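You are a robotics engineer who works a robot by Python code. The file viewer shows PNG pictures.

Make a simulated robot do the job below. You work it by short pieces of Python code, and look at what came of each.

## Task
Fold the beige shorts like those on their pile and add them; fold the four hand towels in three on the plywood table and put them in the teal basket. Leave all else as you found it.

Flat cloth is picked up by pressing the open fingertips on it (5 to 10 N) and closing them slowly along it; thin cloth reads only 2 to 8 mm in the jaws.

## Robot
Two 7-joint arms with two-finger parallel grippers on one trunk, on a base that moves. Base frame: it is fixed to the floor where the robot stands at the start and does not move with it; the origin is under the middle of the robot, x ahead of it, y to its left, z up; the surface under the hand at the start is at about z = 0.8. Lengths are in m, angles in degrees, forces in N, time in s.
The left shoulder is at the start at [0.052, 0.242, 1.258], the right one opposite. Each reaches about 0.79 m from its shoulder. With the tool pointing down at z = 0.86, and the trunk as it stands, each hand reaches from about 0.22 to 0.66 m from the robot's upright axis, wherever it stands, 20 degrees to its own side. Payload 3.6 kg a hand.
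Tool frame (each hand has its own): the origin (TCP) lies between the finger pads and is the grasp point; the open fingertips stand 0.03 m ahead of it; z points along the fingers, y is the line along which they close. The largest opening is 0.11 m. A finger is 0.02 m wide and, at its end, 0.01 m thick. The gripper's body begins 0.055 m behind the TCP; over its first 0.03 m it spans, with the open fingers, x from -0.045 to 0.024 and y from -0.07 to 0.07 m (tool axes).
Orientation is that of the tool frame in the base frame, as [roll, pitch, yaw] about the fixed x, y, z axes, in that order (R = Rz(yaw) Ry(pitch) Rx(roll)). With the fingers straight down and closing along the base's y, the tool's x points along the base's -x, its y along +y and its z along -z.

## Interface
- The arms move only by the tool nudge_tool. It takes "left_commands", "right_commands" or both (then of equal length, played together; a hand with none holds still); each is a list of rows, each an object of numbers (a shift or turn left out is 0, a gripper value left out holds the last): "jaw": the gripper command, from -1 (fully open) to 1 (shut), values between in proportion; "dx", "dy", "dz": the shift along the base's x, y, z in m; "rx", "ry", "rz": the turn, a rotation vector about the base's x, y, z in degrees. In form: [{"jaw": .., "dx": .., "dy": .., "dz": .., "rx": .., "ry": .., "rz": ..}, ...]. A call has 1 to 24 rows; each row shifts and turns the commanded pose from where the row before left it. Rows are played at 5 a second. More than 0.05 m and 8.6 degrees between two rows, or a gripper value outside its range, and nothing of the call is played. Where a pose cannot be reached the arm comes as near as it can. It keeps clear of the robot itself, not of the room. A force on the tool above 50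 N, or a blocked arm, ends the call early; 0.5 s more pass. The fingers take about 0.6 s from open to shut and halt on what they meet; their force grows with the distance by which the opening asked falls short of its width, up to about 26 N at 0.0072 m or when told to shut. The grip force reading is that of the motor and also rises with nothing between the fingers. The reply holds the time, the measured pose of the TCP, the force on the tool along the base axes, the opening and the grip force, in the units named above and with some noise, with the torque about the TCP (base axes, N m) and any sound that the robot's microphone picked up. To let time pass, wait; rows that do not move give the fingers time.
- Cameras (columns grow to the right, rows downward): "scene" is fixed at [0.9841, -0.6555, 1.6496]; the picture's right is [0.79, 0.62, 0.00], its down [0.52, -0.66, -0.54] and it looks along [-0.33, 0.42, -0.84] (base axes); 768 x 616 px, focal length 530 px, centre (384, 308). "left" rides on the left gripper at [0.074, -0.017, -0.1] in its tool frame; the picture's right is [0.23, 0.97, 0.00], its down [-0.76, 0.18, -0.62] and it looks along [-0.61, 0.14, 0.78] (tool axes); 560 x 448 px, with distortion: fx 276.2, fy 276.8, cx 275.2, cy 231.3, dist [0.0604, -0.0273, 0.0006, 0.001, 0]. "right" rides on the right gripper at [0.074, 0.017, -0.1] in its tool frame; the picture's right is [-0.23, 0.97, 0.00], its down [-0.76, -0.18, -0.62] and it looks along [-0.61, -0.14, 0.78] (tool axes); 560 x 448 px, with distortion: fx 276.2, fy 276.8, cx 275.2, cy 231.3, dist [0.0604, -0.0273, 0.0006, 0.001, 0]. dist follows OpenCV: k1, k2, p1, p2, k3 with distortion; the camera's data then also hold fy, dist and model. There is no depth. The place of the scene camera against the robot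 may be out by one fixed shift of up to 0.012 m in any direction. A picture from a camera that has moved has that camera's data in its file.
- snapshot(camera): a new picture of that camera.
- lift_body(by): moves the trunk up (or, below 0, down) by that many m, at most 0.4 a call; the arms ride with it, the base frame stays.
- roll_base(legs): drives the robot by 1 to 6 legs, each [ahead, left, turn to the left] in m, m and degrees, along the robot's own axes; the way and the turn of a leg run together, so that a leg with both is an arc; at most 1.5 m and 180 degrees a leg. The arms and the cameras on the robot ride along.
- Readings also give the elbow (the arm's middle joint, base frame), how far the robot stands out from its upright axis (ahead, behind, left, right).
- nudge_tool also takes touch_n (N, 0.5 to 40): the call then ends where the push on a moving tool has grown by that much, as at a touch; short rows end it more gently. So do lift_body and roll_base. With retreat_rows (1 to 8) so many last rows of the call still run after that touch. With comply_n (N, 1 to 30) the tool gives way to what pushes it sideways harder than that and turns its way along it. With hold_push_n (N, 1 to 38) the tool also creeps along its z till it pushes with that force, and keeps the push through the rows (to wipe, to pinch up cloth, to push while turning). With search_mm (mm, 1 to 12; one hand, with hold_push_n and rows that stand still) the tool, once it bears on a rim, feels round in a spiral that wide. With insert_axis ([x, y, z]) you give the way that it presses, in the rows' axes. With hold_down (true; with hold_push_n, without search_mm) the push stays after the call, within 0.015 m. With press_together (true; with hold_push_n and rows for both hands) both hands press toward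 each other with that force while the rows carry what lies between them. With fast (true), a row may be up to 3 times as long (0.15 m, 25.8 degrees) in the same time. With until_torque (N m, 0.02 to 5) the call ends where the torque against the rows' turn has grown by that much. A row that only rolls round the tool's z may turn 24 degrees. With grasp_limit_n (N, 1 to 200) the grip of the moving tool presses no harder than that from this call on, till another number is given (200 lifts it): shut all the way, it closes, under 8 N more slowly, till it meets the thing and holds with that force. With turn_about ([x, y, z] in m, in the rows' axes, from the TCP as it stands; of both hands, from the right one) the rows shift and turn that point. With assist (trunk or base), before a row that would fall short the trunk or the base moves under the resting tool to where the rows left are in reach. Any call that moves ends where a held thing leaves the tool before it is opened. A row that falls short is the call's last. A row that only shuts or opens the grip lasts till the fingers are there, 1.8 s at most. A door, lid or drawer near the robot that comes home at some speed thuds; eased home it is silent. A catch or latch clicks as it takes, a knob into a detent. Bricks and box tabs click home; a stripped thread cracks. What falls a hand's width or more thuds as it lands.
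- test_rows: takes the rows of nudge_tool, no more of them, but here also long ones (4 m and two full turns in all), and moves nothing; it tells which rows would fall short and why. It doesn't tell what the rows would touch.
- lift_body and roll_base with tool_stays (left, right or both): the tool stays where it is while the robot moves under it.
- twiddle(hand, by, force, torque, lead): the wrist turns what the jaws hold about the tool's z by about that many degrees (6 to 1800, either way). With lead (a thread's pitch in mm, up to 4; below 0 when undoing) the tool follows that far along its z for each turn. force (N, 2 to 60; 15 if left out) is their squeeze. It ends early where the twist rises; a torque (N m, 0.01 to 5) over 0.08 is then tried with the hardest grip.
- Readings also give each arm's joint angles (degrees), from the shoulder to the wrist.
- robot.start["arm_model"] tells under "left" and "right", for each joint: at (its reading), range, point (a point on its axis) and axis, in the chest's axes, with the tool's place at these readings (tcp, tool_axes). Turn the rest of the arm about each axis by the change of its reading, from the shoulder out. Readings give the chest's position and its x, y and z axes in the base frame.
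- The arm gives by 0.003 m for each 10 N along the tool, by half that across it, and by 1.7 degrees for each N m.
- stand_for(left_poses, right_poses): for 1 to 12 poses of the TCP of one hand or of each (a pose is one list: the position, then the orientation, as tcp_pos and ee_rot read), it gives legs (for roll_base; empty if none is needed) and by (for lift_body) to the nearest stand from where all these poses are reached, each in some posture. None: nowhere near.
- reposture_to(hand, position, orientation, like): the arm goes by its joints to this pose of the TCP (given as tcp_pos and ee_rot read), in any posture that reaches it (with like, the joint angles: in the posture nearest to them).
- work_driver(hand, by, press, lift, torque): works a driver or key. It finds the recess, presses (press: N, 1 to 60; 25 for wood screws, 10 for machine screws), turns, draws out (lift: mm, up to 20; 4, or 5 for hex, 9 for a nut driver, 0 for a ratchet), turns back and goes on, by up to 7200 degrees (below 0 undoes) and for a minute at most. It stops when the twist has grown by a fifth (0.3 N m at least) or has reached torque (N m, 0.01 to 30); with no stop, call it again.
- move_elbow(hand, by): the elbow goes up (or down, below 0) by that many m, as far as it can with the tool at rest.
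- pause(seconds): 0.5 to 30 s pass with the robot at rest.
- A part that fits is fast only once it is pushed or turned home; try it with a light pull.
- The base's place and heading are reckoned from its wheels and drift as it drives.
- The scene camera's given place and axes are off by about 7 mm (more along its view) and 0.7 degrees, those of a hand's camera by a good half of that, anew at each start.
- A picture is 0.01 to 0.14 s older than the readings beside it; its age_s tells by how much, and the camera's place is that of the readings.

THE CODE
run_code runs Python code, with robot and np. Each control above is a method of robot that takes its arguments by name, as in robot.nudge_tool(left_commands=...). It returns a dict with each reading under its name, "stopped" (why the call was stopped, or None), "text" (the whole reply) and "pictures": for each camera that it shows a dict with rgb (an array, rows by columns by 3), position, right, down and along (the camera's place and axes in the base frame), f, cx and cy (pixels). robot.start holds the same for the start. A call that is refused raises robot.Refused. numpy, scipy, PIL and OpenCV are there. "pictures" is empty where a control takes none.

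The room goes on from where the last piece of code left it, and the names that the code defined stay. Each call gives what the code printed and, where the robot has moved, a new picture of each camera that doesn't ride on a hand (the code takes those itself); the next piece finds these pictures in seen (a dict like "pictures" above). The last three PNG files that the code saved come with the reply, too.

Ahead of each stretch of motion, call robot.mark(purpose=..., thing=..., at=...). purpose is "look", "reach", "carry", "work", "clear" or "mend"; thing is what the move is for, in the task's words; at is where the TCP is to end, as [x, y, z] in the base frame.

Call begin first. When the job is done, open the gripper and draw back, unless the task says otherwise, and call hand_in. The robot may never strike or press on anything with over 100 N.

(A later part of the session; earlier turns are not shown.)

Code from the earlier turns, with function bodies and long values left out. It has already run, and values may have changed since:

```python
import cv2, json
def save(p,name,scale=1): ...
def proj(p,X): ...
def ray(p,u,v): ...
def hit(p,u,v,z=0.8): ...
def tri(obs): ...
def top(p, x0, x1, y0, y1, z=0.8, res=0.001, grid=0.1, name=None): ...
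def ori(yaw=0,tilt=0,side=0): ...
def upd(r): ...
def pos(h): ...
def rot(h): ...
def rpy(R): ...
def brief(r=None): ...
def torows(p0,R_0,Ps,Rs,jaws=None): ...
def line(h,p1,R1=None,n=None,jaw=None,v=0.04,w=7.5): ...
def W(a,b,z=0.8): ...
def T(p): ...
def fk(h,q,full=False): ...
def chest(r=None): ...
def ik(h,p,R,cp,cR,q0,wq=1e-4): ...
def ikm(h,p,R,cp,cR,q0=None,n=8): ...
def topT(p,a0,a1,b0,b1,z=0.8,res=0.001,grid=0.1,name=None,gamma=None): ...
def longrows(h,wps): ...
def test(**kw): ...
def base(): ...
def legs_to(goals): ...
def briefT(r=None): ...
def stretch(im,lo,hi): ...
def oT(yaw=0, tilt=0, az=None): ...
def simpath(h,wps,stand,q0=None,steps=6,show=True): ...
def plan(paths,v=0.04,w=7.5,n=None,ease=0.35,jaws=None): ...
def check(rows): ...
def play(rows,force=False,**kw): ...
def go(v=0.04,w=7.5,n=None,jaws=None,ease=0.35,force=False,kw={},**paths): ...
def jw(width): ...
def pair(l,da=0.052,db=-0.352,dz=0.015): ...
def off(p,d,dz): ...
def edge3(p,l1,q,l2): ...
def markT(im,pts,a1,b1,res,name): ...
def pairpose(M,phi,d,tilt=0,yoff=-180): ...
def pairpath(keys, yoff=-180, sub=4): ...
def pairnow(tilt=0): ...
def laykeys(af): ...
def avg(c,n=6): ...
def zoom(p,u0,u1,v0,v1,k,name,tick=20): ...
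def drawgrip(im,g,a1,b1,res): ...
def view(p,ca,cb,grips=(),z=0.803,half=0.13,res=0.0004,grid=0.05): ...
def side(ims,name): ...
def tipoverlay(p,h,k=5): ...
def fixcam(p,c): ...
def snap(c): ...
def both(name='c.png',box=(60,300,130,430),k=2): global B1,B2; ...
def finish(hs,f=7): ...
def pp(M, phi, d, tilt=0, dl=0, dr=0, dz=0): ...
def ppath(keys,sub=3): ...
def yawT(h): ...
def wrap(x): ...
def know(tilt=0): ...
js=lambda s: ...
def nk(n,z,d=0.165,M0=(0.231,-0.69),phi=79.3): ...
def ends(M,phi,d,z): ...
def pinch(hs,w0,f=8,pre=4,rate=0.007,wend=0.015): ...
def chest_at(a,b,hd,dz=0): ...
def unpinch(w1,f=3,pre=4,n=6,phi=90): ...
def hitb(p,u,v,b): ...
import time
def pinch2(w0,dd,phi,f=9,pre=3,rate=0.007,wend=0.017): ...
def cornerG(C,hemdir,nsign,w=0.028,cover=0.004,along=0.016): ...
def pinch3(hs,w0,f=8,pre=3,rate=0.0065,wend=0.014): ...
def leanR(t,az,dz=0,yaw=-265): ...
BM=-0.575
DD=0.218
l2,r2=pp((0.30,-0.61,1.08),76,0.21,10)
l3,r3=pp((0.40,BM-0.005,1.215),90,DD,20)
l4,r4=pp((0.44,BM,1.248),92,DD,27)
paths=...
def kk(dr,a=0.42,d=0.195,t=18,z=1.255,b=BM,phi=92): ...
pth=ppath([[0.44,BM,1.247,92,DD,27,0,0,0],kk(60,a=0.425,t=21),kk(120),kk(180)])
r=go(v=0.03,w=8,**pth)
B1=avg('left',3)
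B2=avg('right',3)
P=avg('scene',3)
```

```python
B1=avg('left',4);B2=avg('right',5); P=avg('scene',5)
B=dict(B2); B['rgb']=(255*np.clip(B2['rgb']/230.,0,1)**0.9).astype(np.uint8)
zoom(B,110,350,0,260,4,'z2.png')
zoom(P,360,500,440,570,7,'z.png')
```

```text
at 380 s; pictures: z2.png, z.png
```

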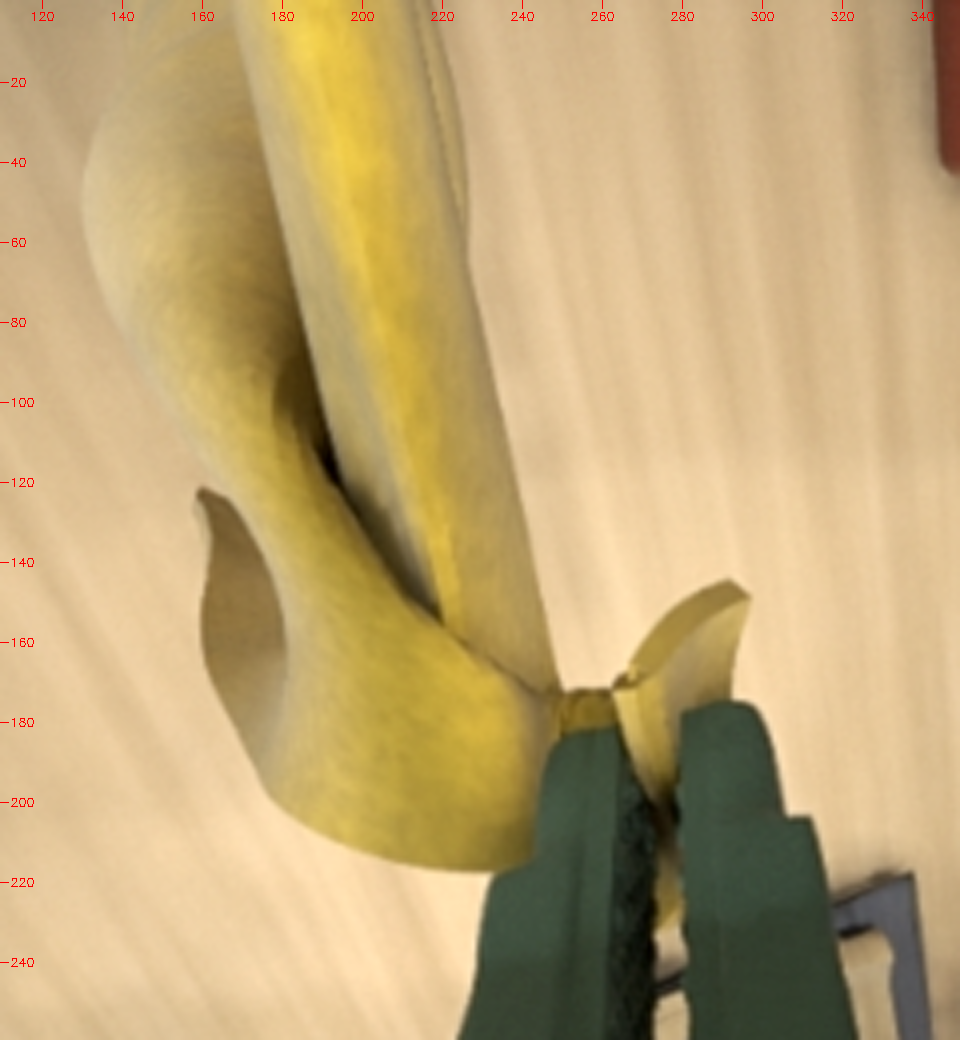

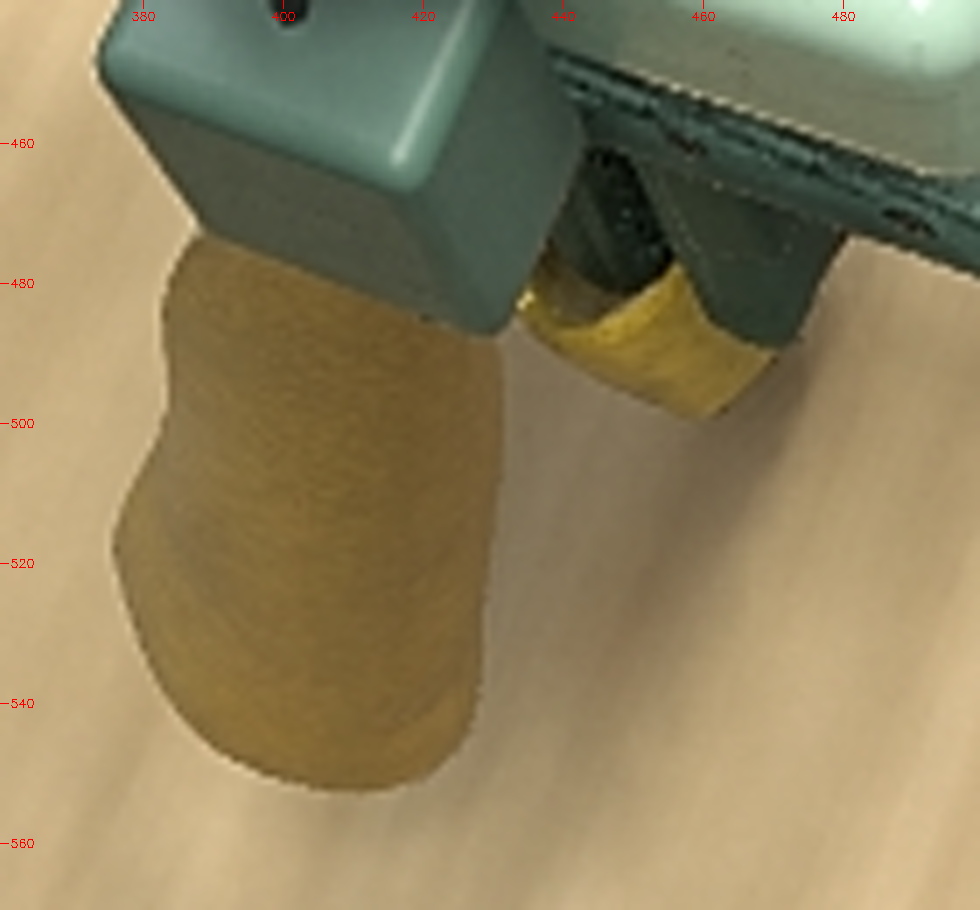

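```python
robot.mark(purpose='mend',thing='yellow hand towel',at=[float(x) for x in W(0.41,-0.668,1.26)])
pth=ppath([kk(180,d=0.189),kk(225,d=0.178,a=0.41,z=1.258),kk(268,d=0.185,a=0.405,z=1.26)])
print(check(plan(pth,v=0.03,w=8)))
r=go(v=0.03,w=8,**pth); briefT()
time.sleep(1.0)
B1=avg('left',3);B2=avg('right',3); P=avg('scene',3)
side([B1['rgb'],B2['rgb']],'c.png')
```

```text
every row is in reach
t 383.4 stopped None baseT [-0.202 -0.569] 4.8 chestz 1.18
  left [ 0.4027 -0.4802  1.2597] [161.9, -0.5, 103.9] F [-0.2, -1.0, -0.5] w 0.0044 g 26.0 elb [ 0.14 -0.34  1.3 ] q [ 119.   -4.  -65.   40.  123. -137.    0.]
  right [ 0.4089 -0.6709  1.2598] [179.3, 18.4, -169.0] F [-0.7, -0.4, -0.6] w 0.0055 g 4.0 elb [ 0.14 -0.85  1.36] q [ 138.   18. -111.   62. -101.  108. -170.]
at 387 s; pictures: scene, c.png
```

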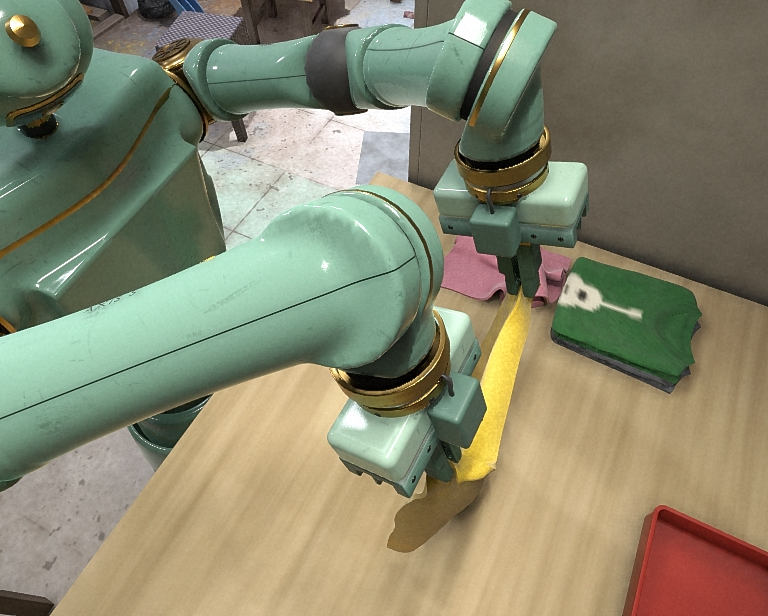

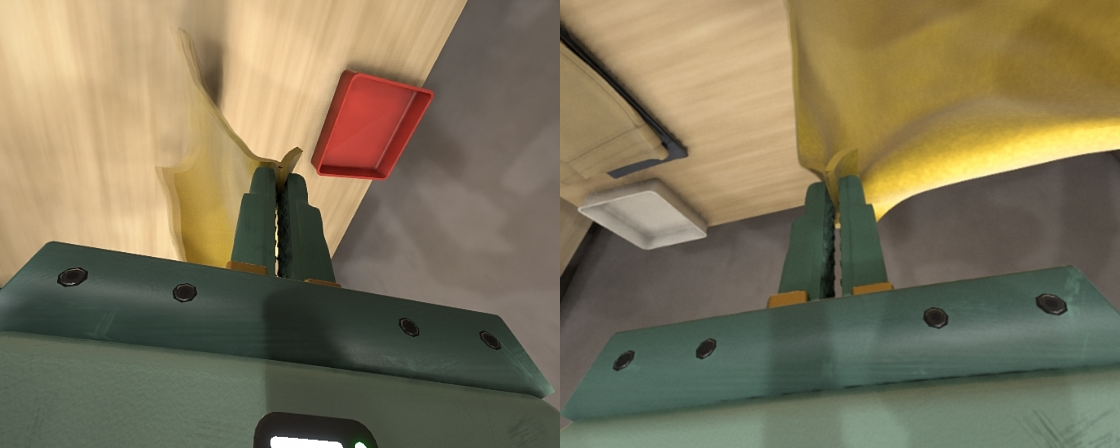

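```python
B1=avg('left',5);B2=avg('right',3); P=avg('scene',5)
zoom(B1,130,330,10,280,4,'z1.png',tick=10)
zoom(P,370,560,270,570,3,'z.png')
for z in (0.81,0.83,0.85,0.87):
    print(z,[T(hit(B1,u_,v_,z))[:2].round(3).tolist() for u_,v_ in [(181,29),(190,80),(192,130),(185,160),(160,167)]],T(hit(P,388,547,z))[:2].round(3))
```

```text
0.81 [[0.391, -0.463], [0.409, -0.529], [0.419, -0.612], [0.41, -0.674], [0.365, -0.695]] [ 0.385 -0.7  ]
0.83 [[0.389, -0.461], [0.407, -0.524], [0.416, -0.605], [0.408, -0.665], [0.364, -0.685]] [ 0.387 -0.703]
0.85 [[0.388, -0.459], [0.404, -0.52], [0.414, -0.597], [0.406, -0.655], [0.364, -0.674]] [ 0.388 -0.705]
0.87 [[0.386, -0.457], [0.402, -0.516], [0.411, -0.59], [0.404, -0.645], [0.363, -0.664]] [ 0.389 -0.708]
at 388 s; pictures: z1.png, z.png
```

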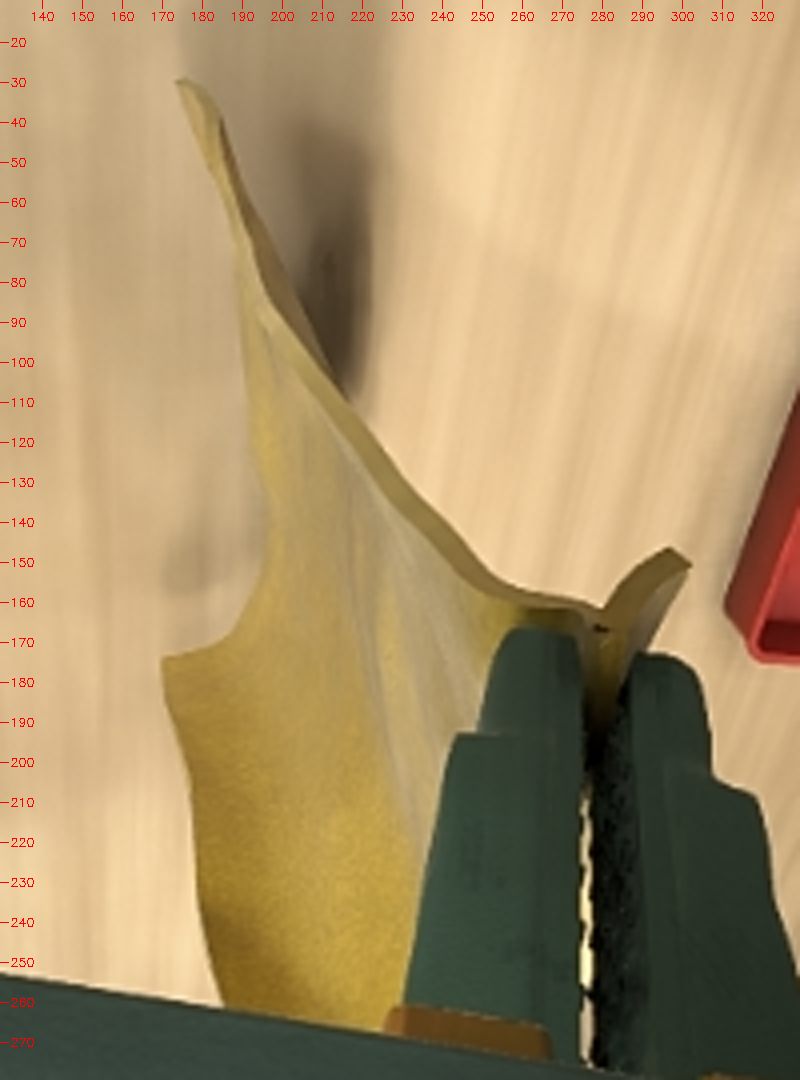

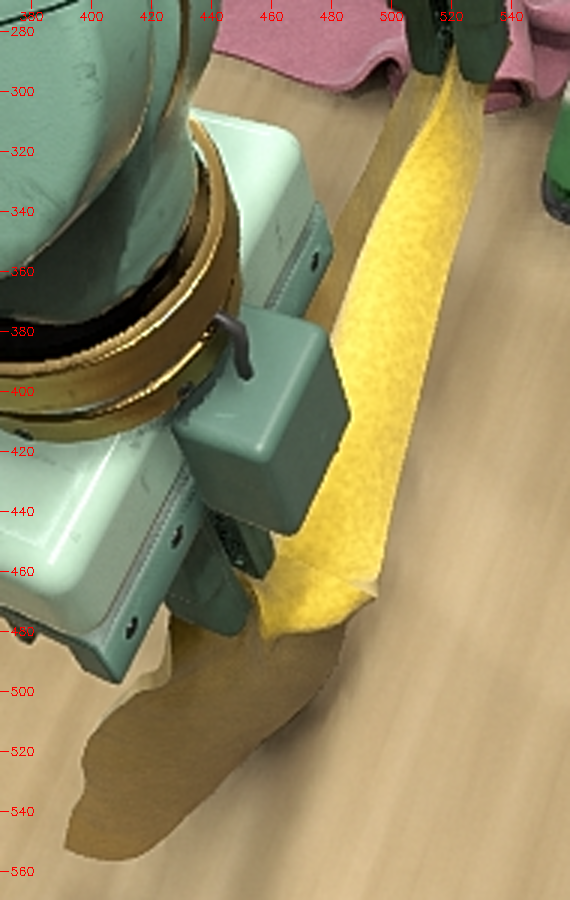

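```python
robot.mark(purpose='work',thing='yellow hand towel',at=[float(x) for x in W(0.10,BM-0.105,0.935)])
keys=[kk(268,d=0.19,a=0.406,z=1.26),[0.44,-0.58,1.246,91,0.198,27,0,268,0],[0.425,-0.578,1.213,90,0.2,25,0,272,0],[0.365,-0.575,1.172,90,0.202,20,0,282,0],[0.24,-0.575,1.06,90,0.207,10,0,300,0],[0.10,-0.575,0.937,90,0.21,0,0,316,0]]
pth=ppath(keys); print(check(plan(pth,v=0.025)))
```

```text
every row is in reach
at 388 s; pictures: scene
```

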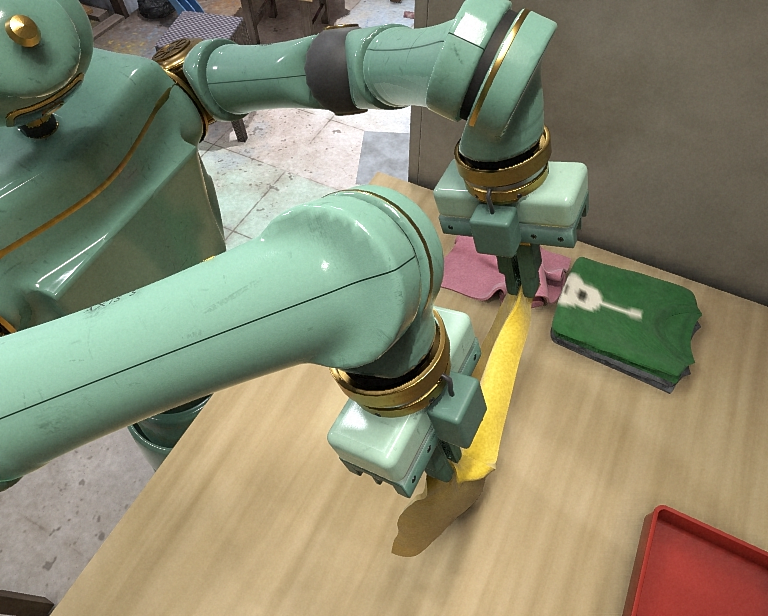

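```python
r=go(v=0.018,**ppath(keys[:3]+[[0.35,-0.575,1.162,90,0.202,19,0,284,0]])); briefT()
B1=avg('left',3);B2=avg('right',3); P=avg('scene',3)
side([B1['rgb'],B2['rgb']],'c.png')
side([topT(B1,0.25,0.55,-0.78,-0.38,z=0.803,res=0.0006,grid=0.05),topT(P,0.25,0.55,-0.78,-0.38,z=0.803,res=0.0006,grid=0.05)],'v.png')
```

```text
t 390.9 stopped None baseT [-0.202 -0.569] 4.8 chestz 1.18
  left [ 0.3495 -0.4744  1.1619] [160.8, -0.1, 101.3] F [0.0, -0.7, -0.4] w 0.0044 g 25.8 elb [ 0.15 -0.24  1.23] q [ 108.   14.  -72.   81.  124. -128.   16.]
  right [ 0.35   -0.6764  1.162 ] [-175.0, 18.3, -153.8] F [-0.2, -0.3, -0.4] w 0.0055 g 3.4 elb [ 0.13 -0.92  1.34] q [ 135.   31. -110.   95. -106.   96. -159.]
at 392 s; pictures: scene, c.png, v.png
```

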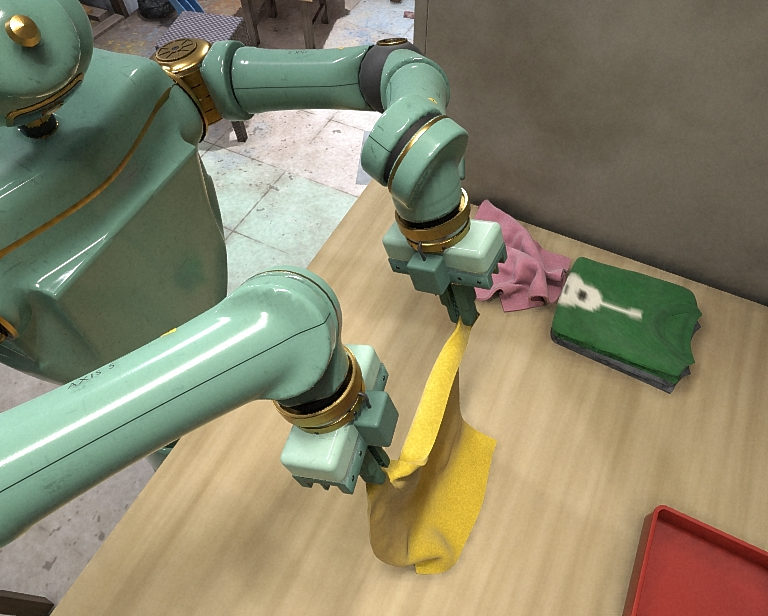

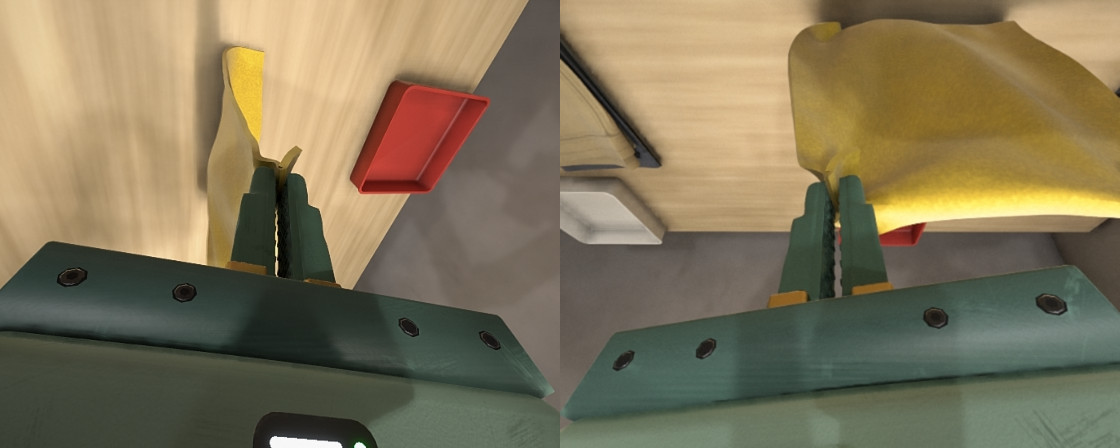

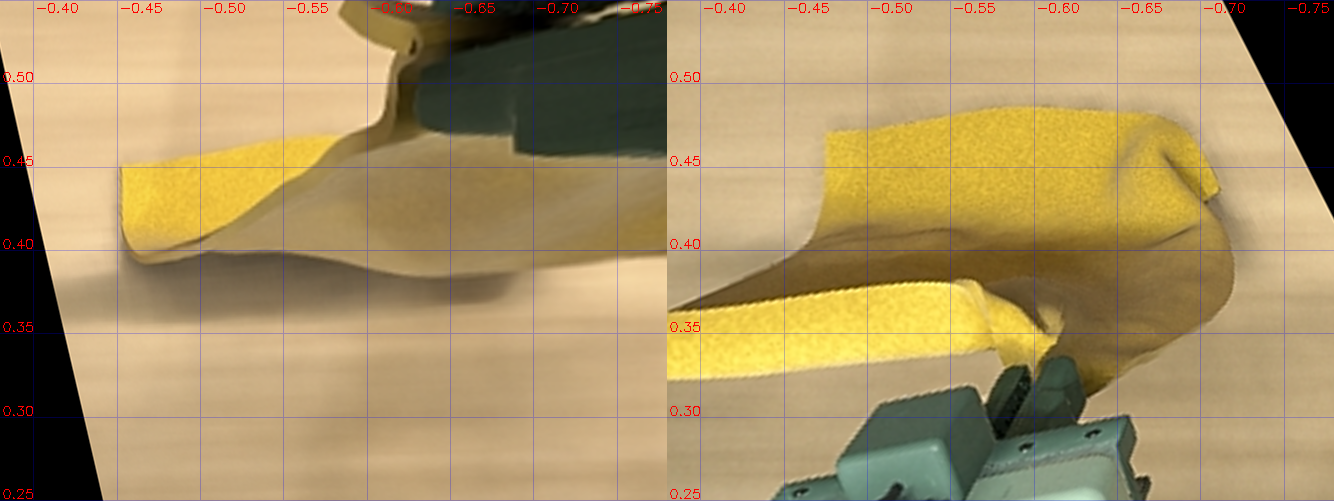

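```python
r=go(v=0.022,**ppath([[0.35,-0.575,1.162,90,0.202,19,0,284,0],[0.225,-0.575,1.075,90,0.207,10,0,302,0],[0.10,-0.575,0.945,90,0.21,0,0,320,0]])); briefT()
B1=avg('left',3);B2=avg('right',3); P=avg('scene',4)
side([B1['rgb'],B2['rgb']],'c.png')
topT(P,0.0,0.55,-0.82,-0.36,z=0.803,res=0.0006,grid=0.05,name='top.png')
```

```text
t 395.7 stopped None baseT [-0.202 -0.569] 4.8 chestz 1.1778
  left [ 0.0997 -0.4696  0.9459] [-179.8, 0.1, 101.0] F [0.2, -0.3, -0.1] w 0.0044 g 26.0 elb [ 0.12 -0.18  1.12] q [  89.   27.  -89.  133.  119. -114.   48.]
  right [ 0.0995 -0.6798  0.9454] [179.9, 0.3, -118.9] F [-0.4, -0.4, -0.2] w 0.0053 g 3.4 elb [ 0.16 -0.94  1.24] q [ 116.   36. -117.  144. -119.   82. -143.]
at 396 s; pictures: scene, c.png, top.png
```

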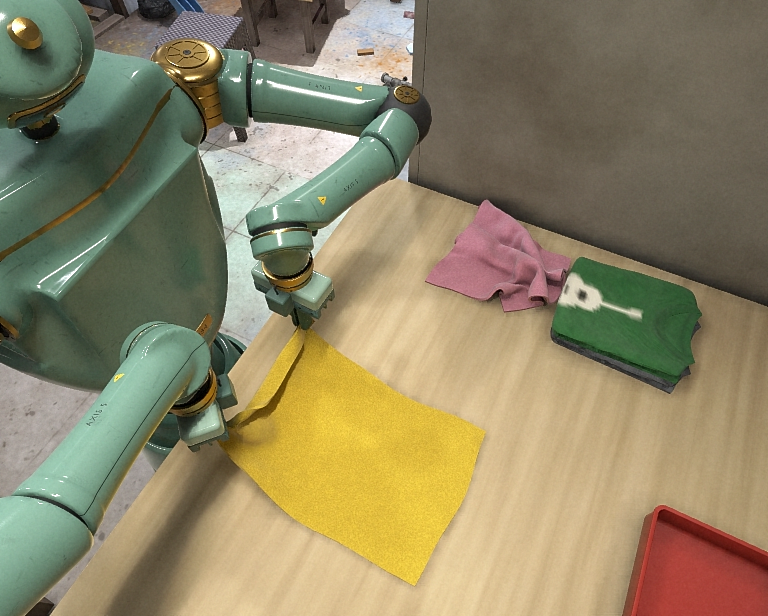

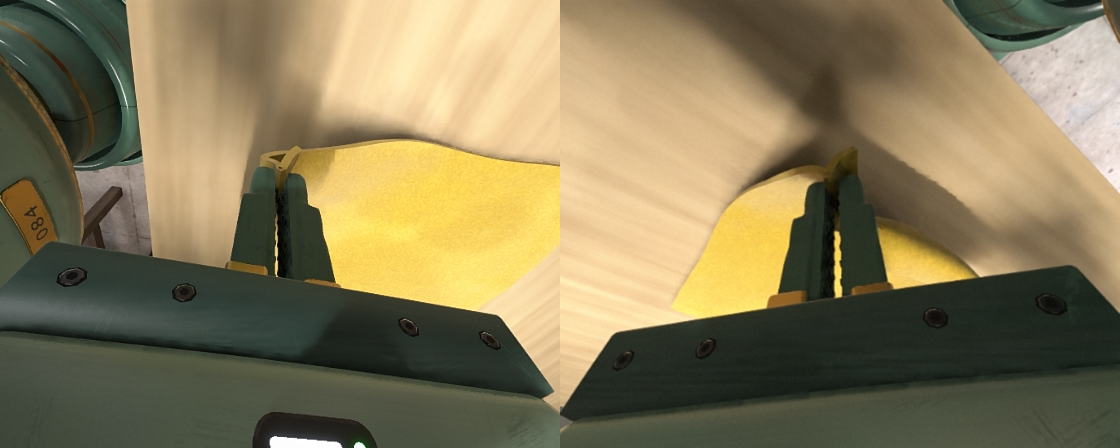

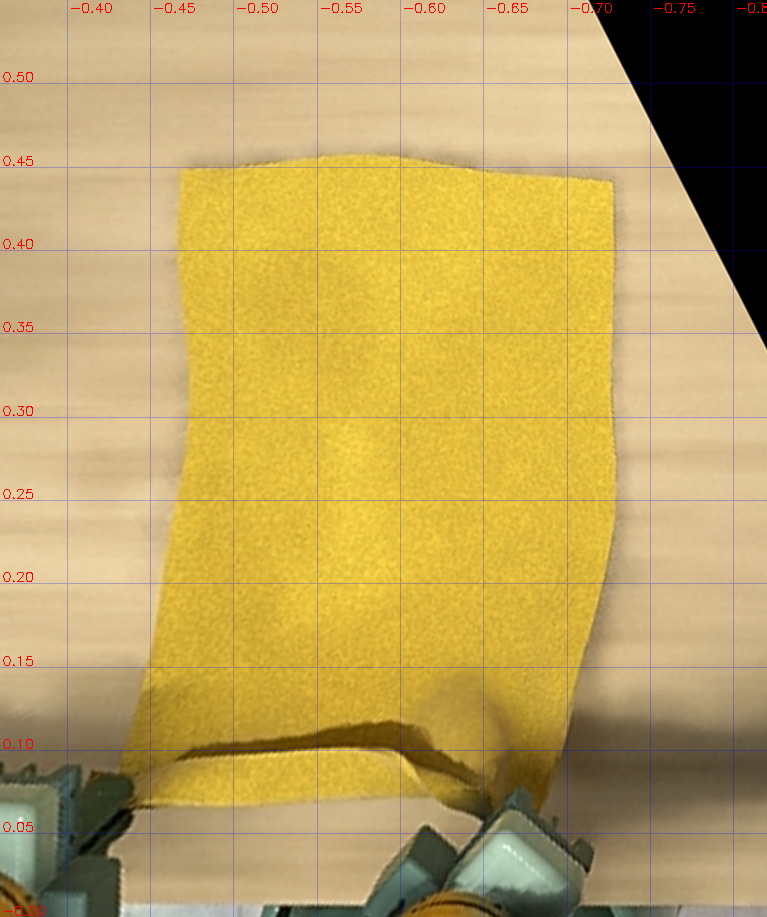

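```python
robot.mark(purpose='work',thing='yellow hand towel',at=[float(x) for x in W(0.256,-0.69,0.853)])
keys=[[0.10,-0.575,0.945,90,0.21,0,0,320,0],[0.165,-0.58,0.917,90,0.212,0,0,326,0],[0.225,-0.584,0.886,89.5,0.213,0,0,326,0],[0.257,-0.585,0.855,89,0.214,0,0,326,0]]
r=go(v=0.022,**ppath(keys)); briefT()
P=avg('scene',4)
topT(P,0.1,0.5,-0.8,-0.4,name='top.png',res=0.0005,grid=0.05)
both('c.png',box=(40,330,100,460),k=2)
```

```text
t 398.2 stopped None baseT [-0.202 -0.569] 4.8 chestz 1.1787
  left [ 0.2589 -0.4779  0.8542] [179.7, -0.1, 100.2] F [0.1, -0.4, -0.5] w 0.0044 g 25.9 elb [ 0.12 -0.22  1.05] q [  74.   19.  -81.   92.  102. -111.   12.]
  right [ 0.2558 -0.6921  0.8539] [180.0, -0.1, -113.6] F [-0.2, -0.3, -0.3] w 0.0053 g 4.1 elb [ 0.18 -0.91  1.22] q [ 113.   28. -134.  107. -104.   60. -173.]
at 398 s; pictures: scene, top.png, c.png
```

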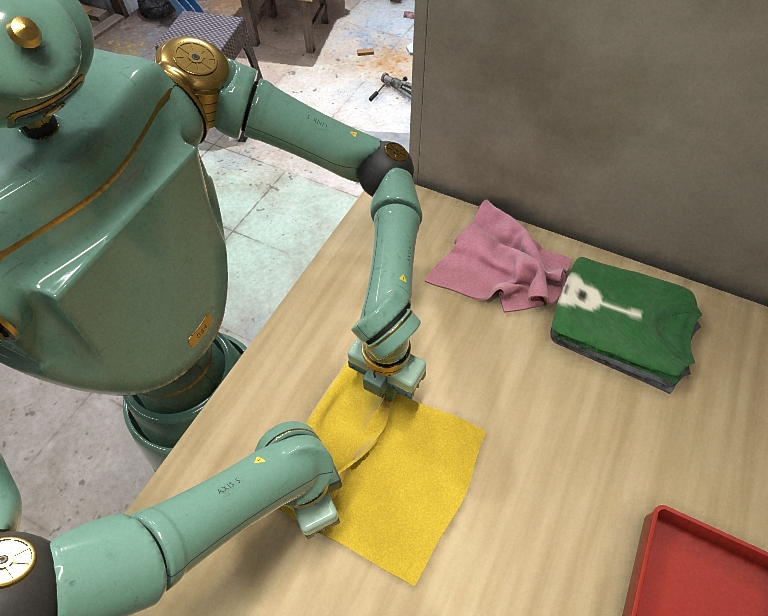

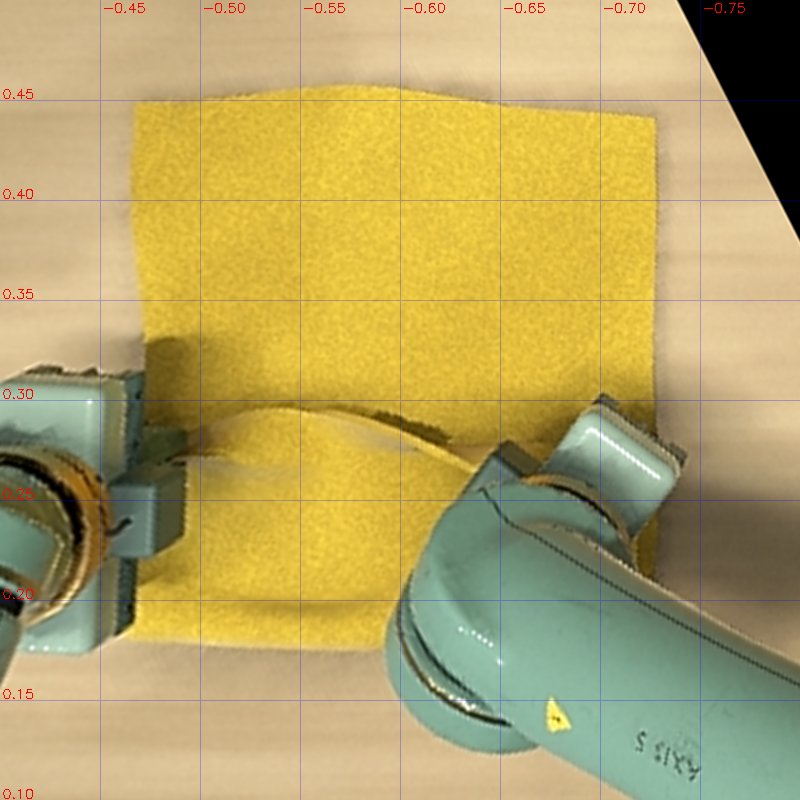

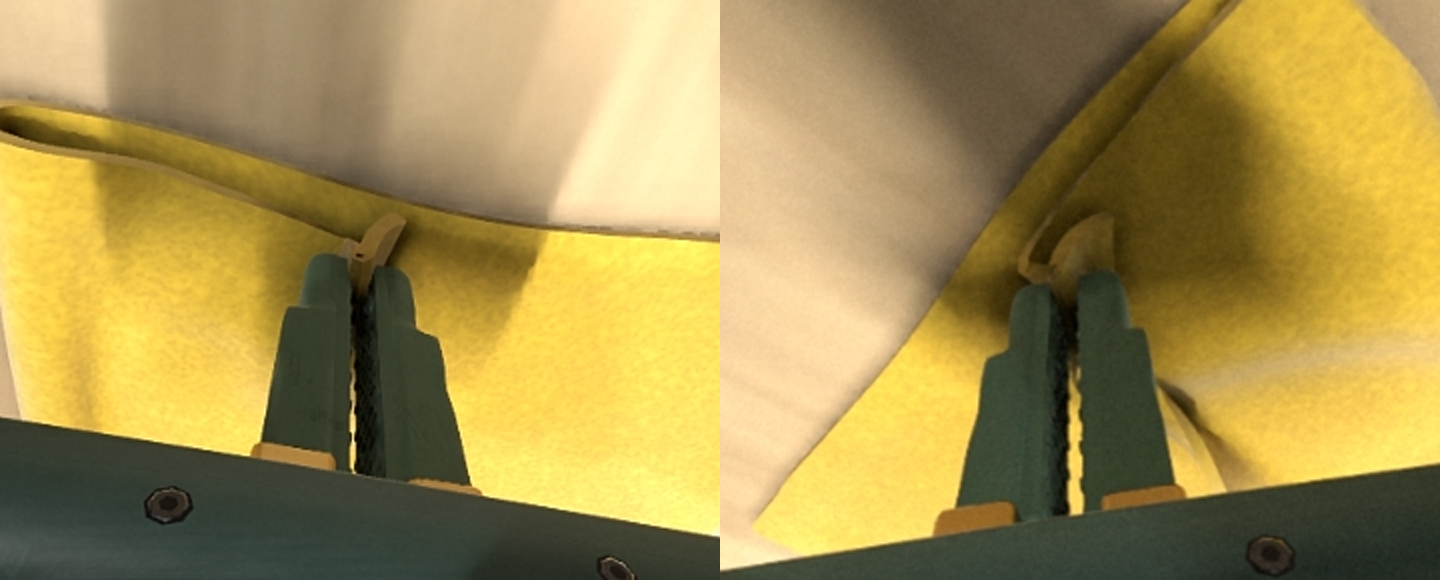

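```python
robot.mark(purpose='work',thing='yellow hand towel',at=[float(x) for x in W(0.268,-0.697,0.857)])
r=go(v=0.012,left=[(W(0.268,-0.475,0.86),oT(-90))],right=[(W(0.267,-0.697,0.857),oT(52))])
robot.mark(purpose='clear',thing='yellow hand towel',at=[float(x) for x in W(0.268,-0.697,0.875)])
r=go(n=5,ease=0,jaws={'left':lambda x: jw(0.012+0.028*x),'right':lambda x: jw(0.012+0.058*x)},left=[(W(0.277,-0.475,0.866),oT(-90))],right=[(W(0.267,-0.696,0.874),oT(40))]); briefT()
P=avg('scene',4)
topT(P,0.1,0.5,-0.8,-0.4,name='top.png',res=0.0005,grid=0.05)
both('c.png',box=(40,330,100,460),k=2)
side([view(B1,0.26,-0.52,z=0.808,half=0.11,res=0.00035),view(B2,0.26,-0.65,z=0.808,half=0.11,res=0.00035)],'v.png')
```

```text
t 400.6 stopped None baseT [-0.202 -0.569] 4.8 chestz 1.1787
  left [ 0.2776 -0.4755  0.8661] [-179.8, 0.1, 101.6] F [0.4, -0.6, -0.3] w 0.0403 g 0.0 elb [ 0.12 -0.23  1.06] q [  76.   18.  -80.   88.  104. -112.   10.]
  right [ 0.2666 -0.6948  0.8735] [-179.7, -0.1, -129.1] F [-0.2, -0.4, -0.1] w 0.0695 g 0.1 elb [ 0.18 -0.91  1.23] q [ 115.   29. -132.  106. -102.   63. -162.]
at 401 s; pictures: scene, top.png, c.png, v.png
```

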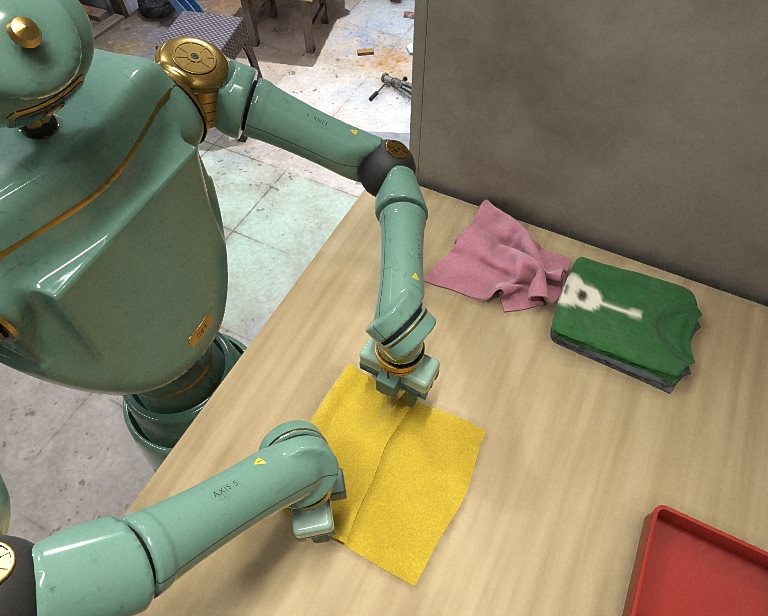

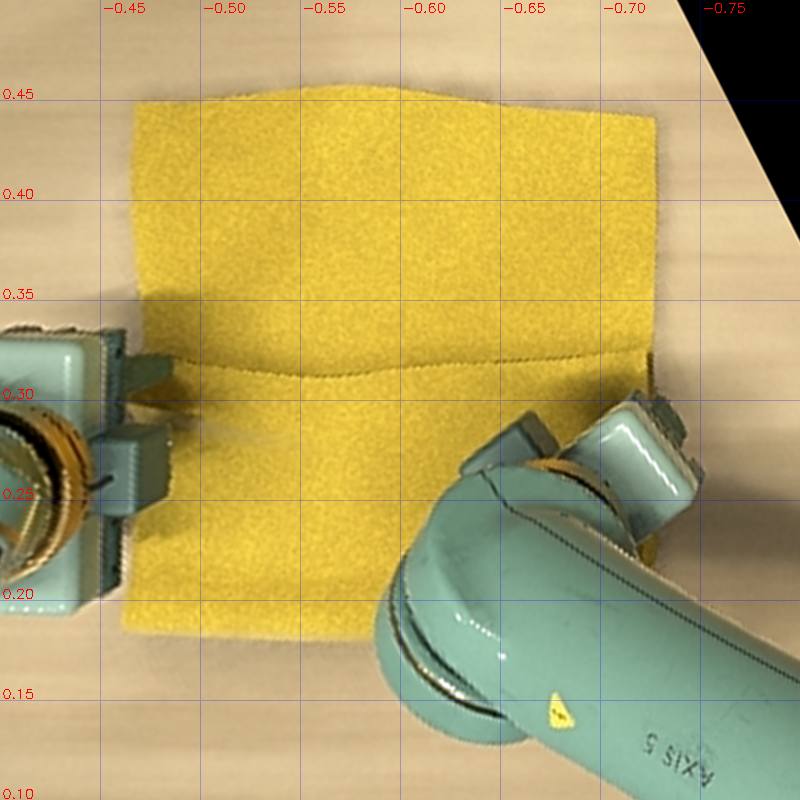

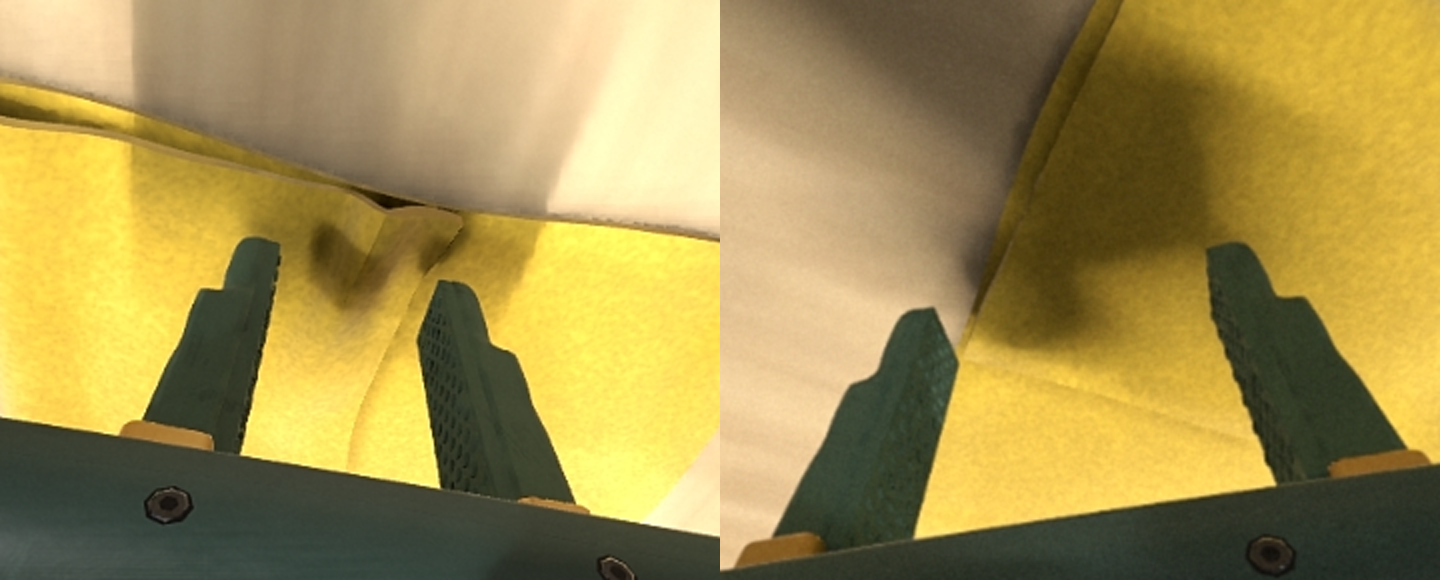

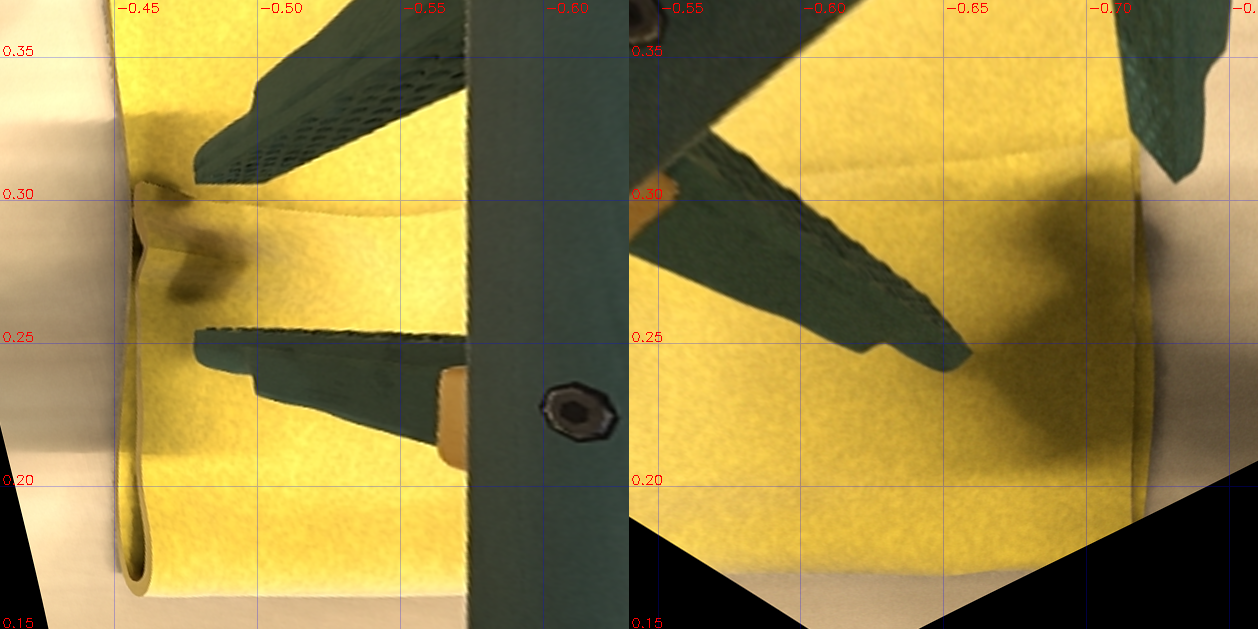

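```python
robot.mark(purpose='reach',thing='yellow hand towel',at=[float(x) for x in W(0.408,-0.70,0.835)])
r=go(v=0.03,w=8,jaws={'left':jw(0.036),'right':lambda x: jw(0.07-0.034*min(1,1.5*x))},left=[(W(0.33,-0.47,0.885),oT(-90)),(W(0.385,-0.468,0.878),oT(-90)),(W(0.405,-0.468,0.86),oT(-90))],
   right=[(W(0.32,-0.70,0.89),oT(-10)),(W(0.38,-0.70,0.882),oT(-60)),(W(0.407,-0.70,0.86),oT(-92))]); briefT()
B1=avg('left',3);B2=avg('right',3)
side([view(B1,0.40,-0.49,[(0.405,-0.468,-90,0.036)],half=0.09,res=0.0003),view(B2,0.40,-0.68,[(0.407,-0.70,-92,0.036)],half=0.09,res=0.0003)],'v.png')
```

```text
t 405.3 stopped None baseT [-0.202 -0.569] 4.8 chestz 1.1775
  left [ 0.4045 -0.4678  0.8598] [179.9, -0.1, 101.0] F [0.1, -0.4, -0.5] w 0.0363 g 0.0 elb [ 0.15 -0.34  1.09] q [  81.   -3.  -73.   36.   97. -103.  -26.]
  right [ 0.4072 -0.7008  0.8598] [-180.0, 0.1, 99.3] F [-0.5, -0.2, -0.1] w 0.0365 g 0.0 elb [ 0.2  -0.86  1.18] q [ 102.   20. -125.   64.  -91.   73.  -65.]
at 405 s; pictures: scene, v.png
```

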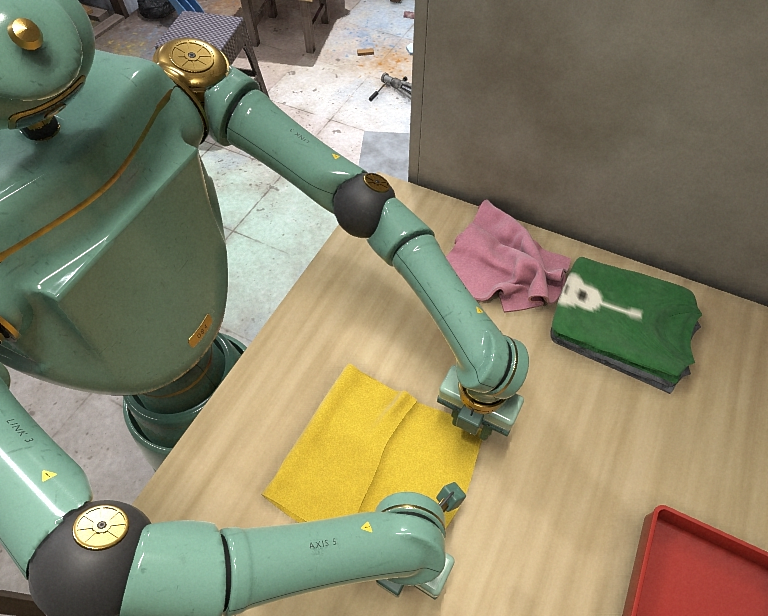

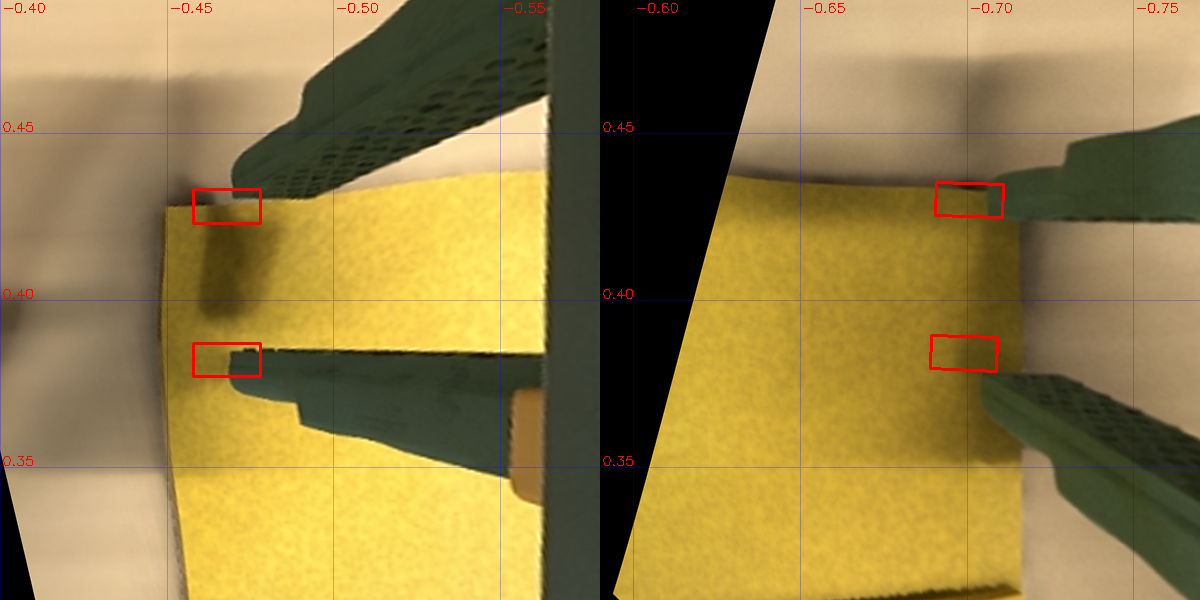

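```python
r=go(v=0.012,left=[(W(0.405,-0.468,0.837),oT(-90))],right=[(W(0.409,-0.697,0.837),oT(-92))])
r=pinch(['left','right'],0.036,pre=3); briefT()
both('c.png',box=(100,280,170,390),k=3)
P=avg('scene',4)
topT(P,0.1,0.5,-0.8,-0.4,name='top.png',res=0.0005,grid=0.05)
```

```text
t 413.0 stopped None baseT [-0.202 -0.569] 4.8 chestz 1.1776
  left [ 0.4046 -0.4682  0.8316] [180.0, 0.0, 101.3] F [-1.4, 0.1, 8.4] w 0.0044 g 26.0 elb [ 0.14 -0.36  1.08] q [ 79.  -6. -73.  28.  94. -97. -32.]
  right [ 0.4087 -0.6963  0.8337] [179.8, 0.0, 99.2] F [-0.6, -1.2, 7.1] w 0.0065 g 4.5 elb [ 0.2  -0.85  1.16] q [  99.   18. -124.   59.  -91.   71.  -66.]
at 413 s; pictures: scene, c.png, top.png
```

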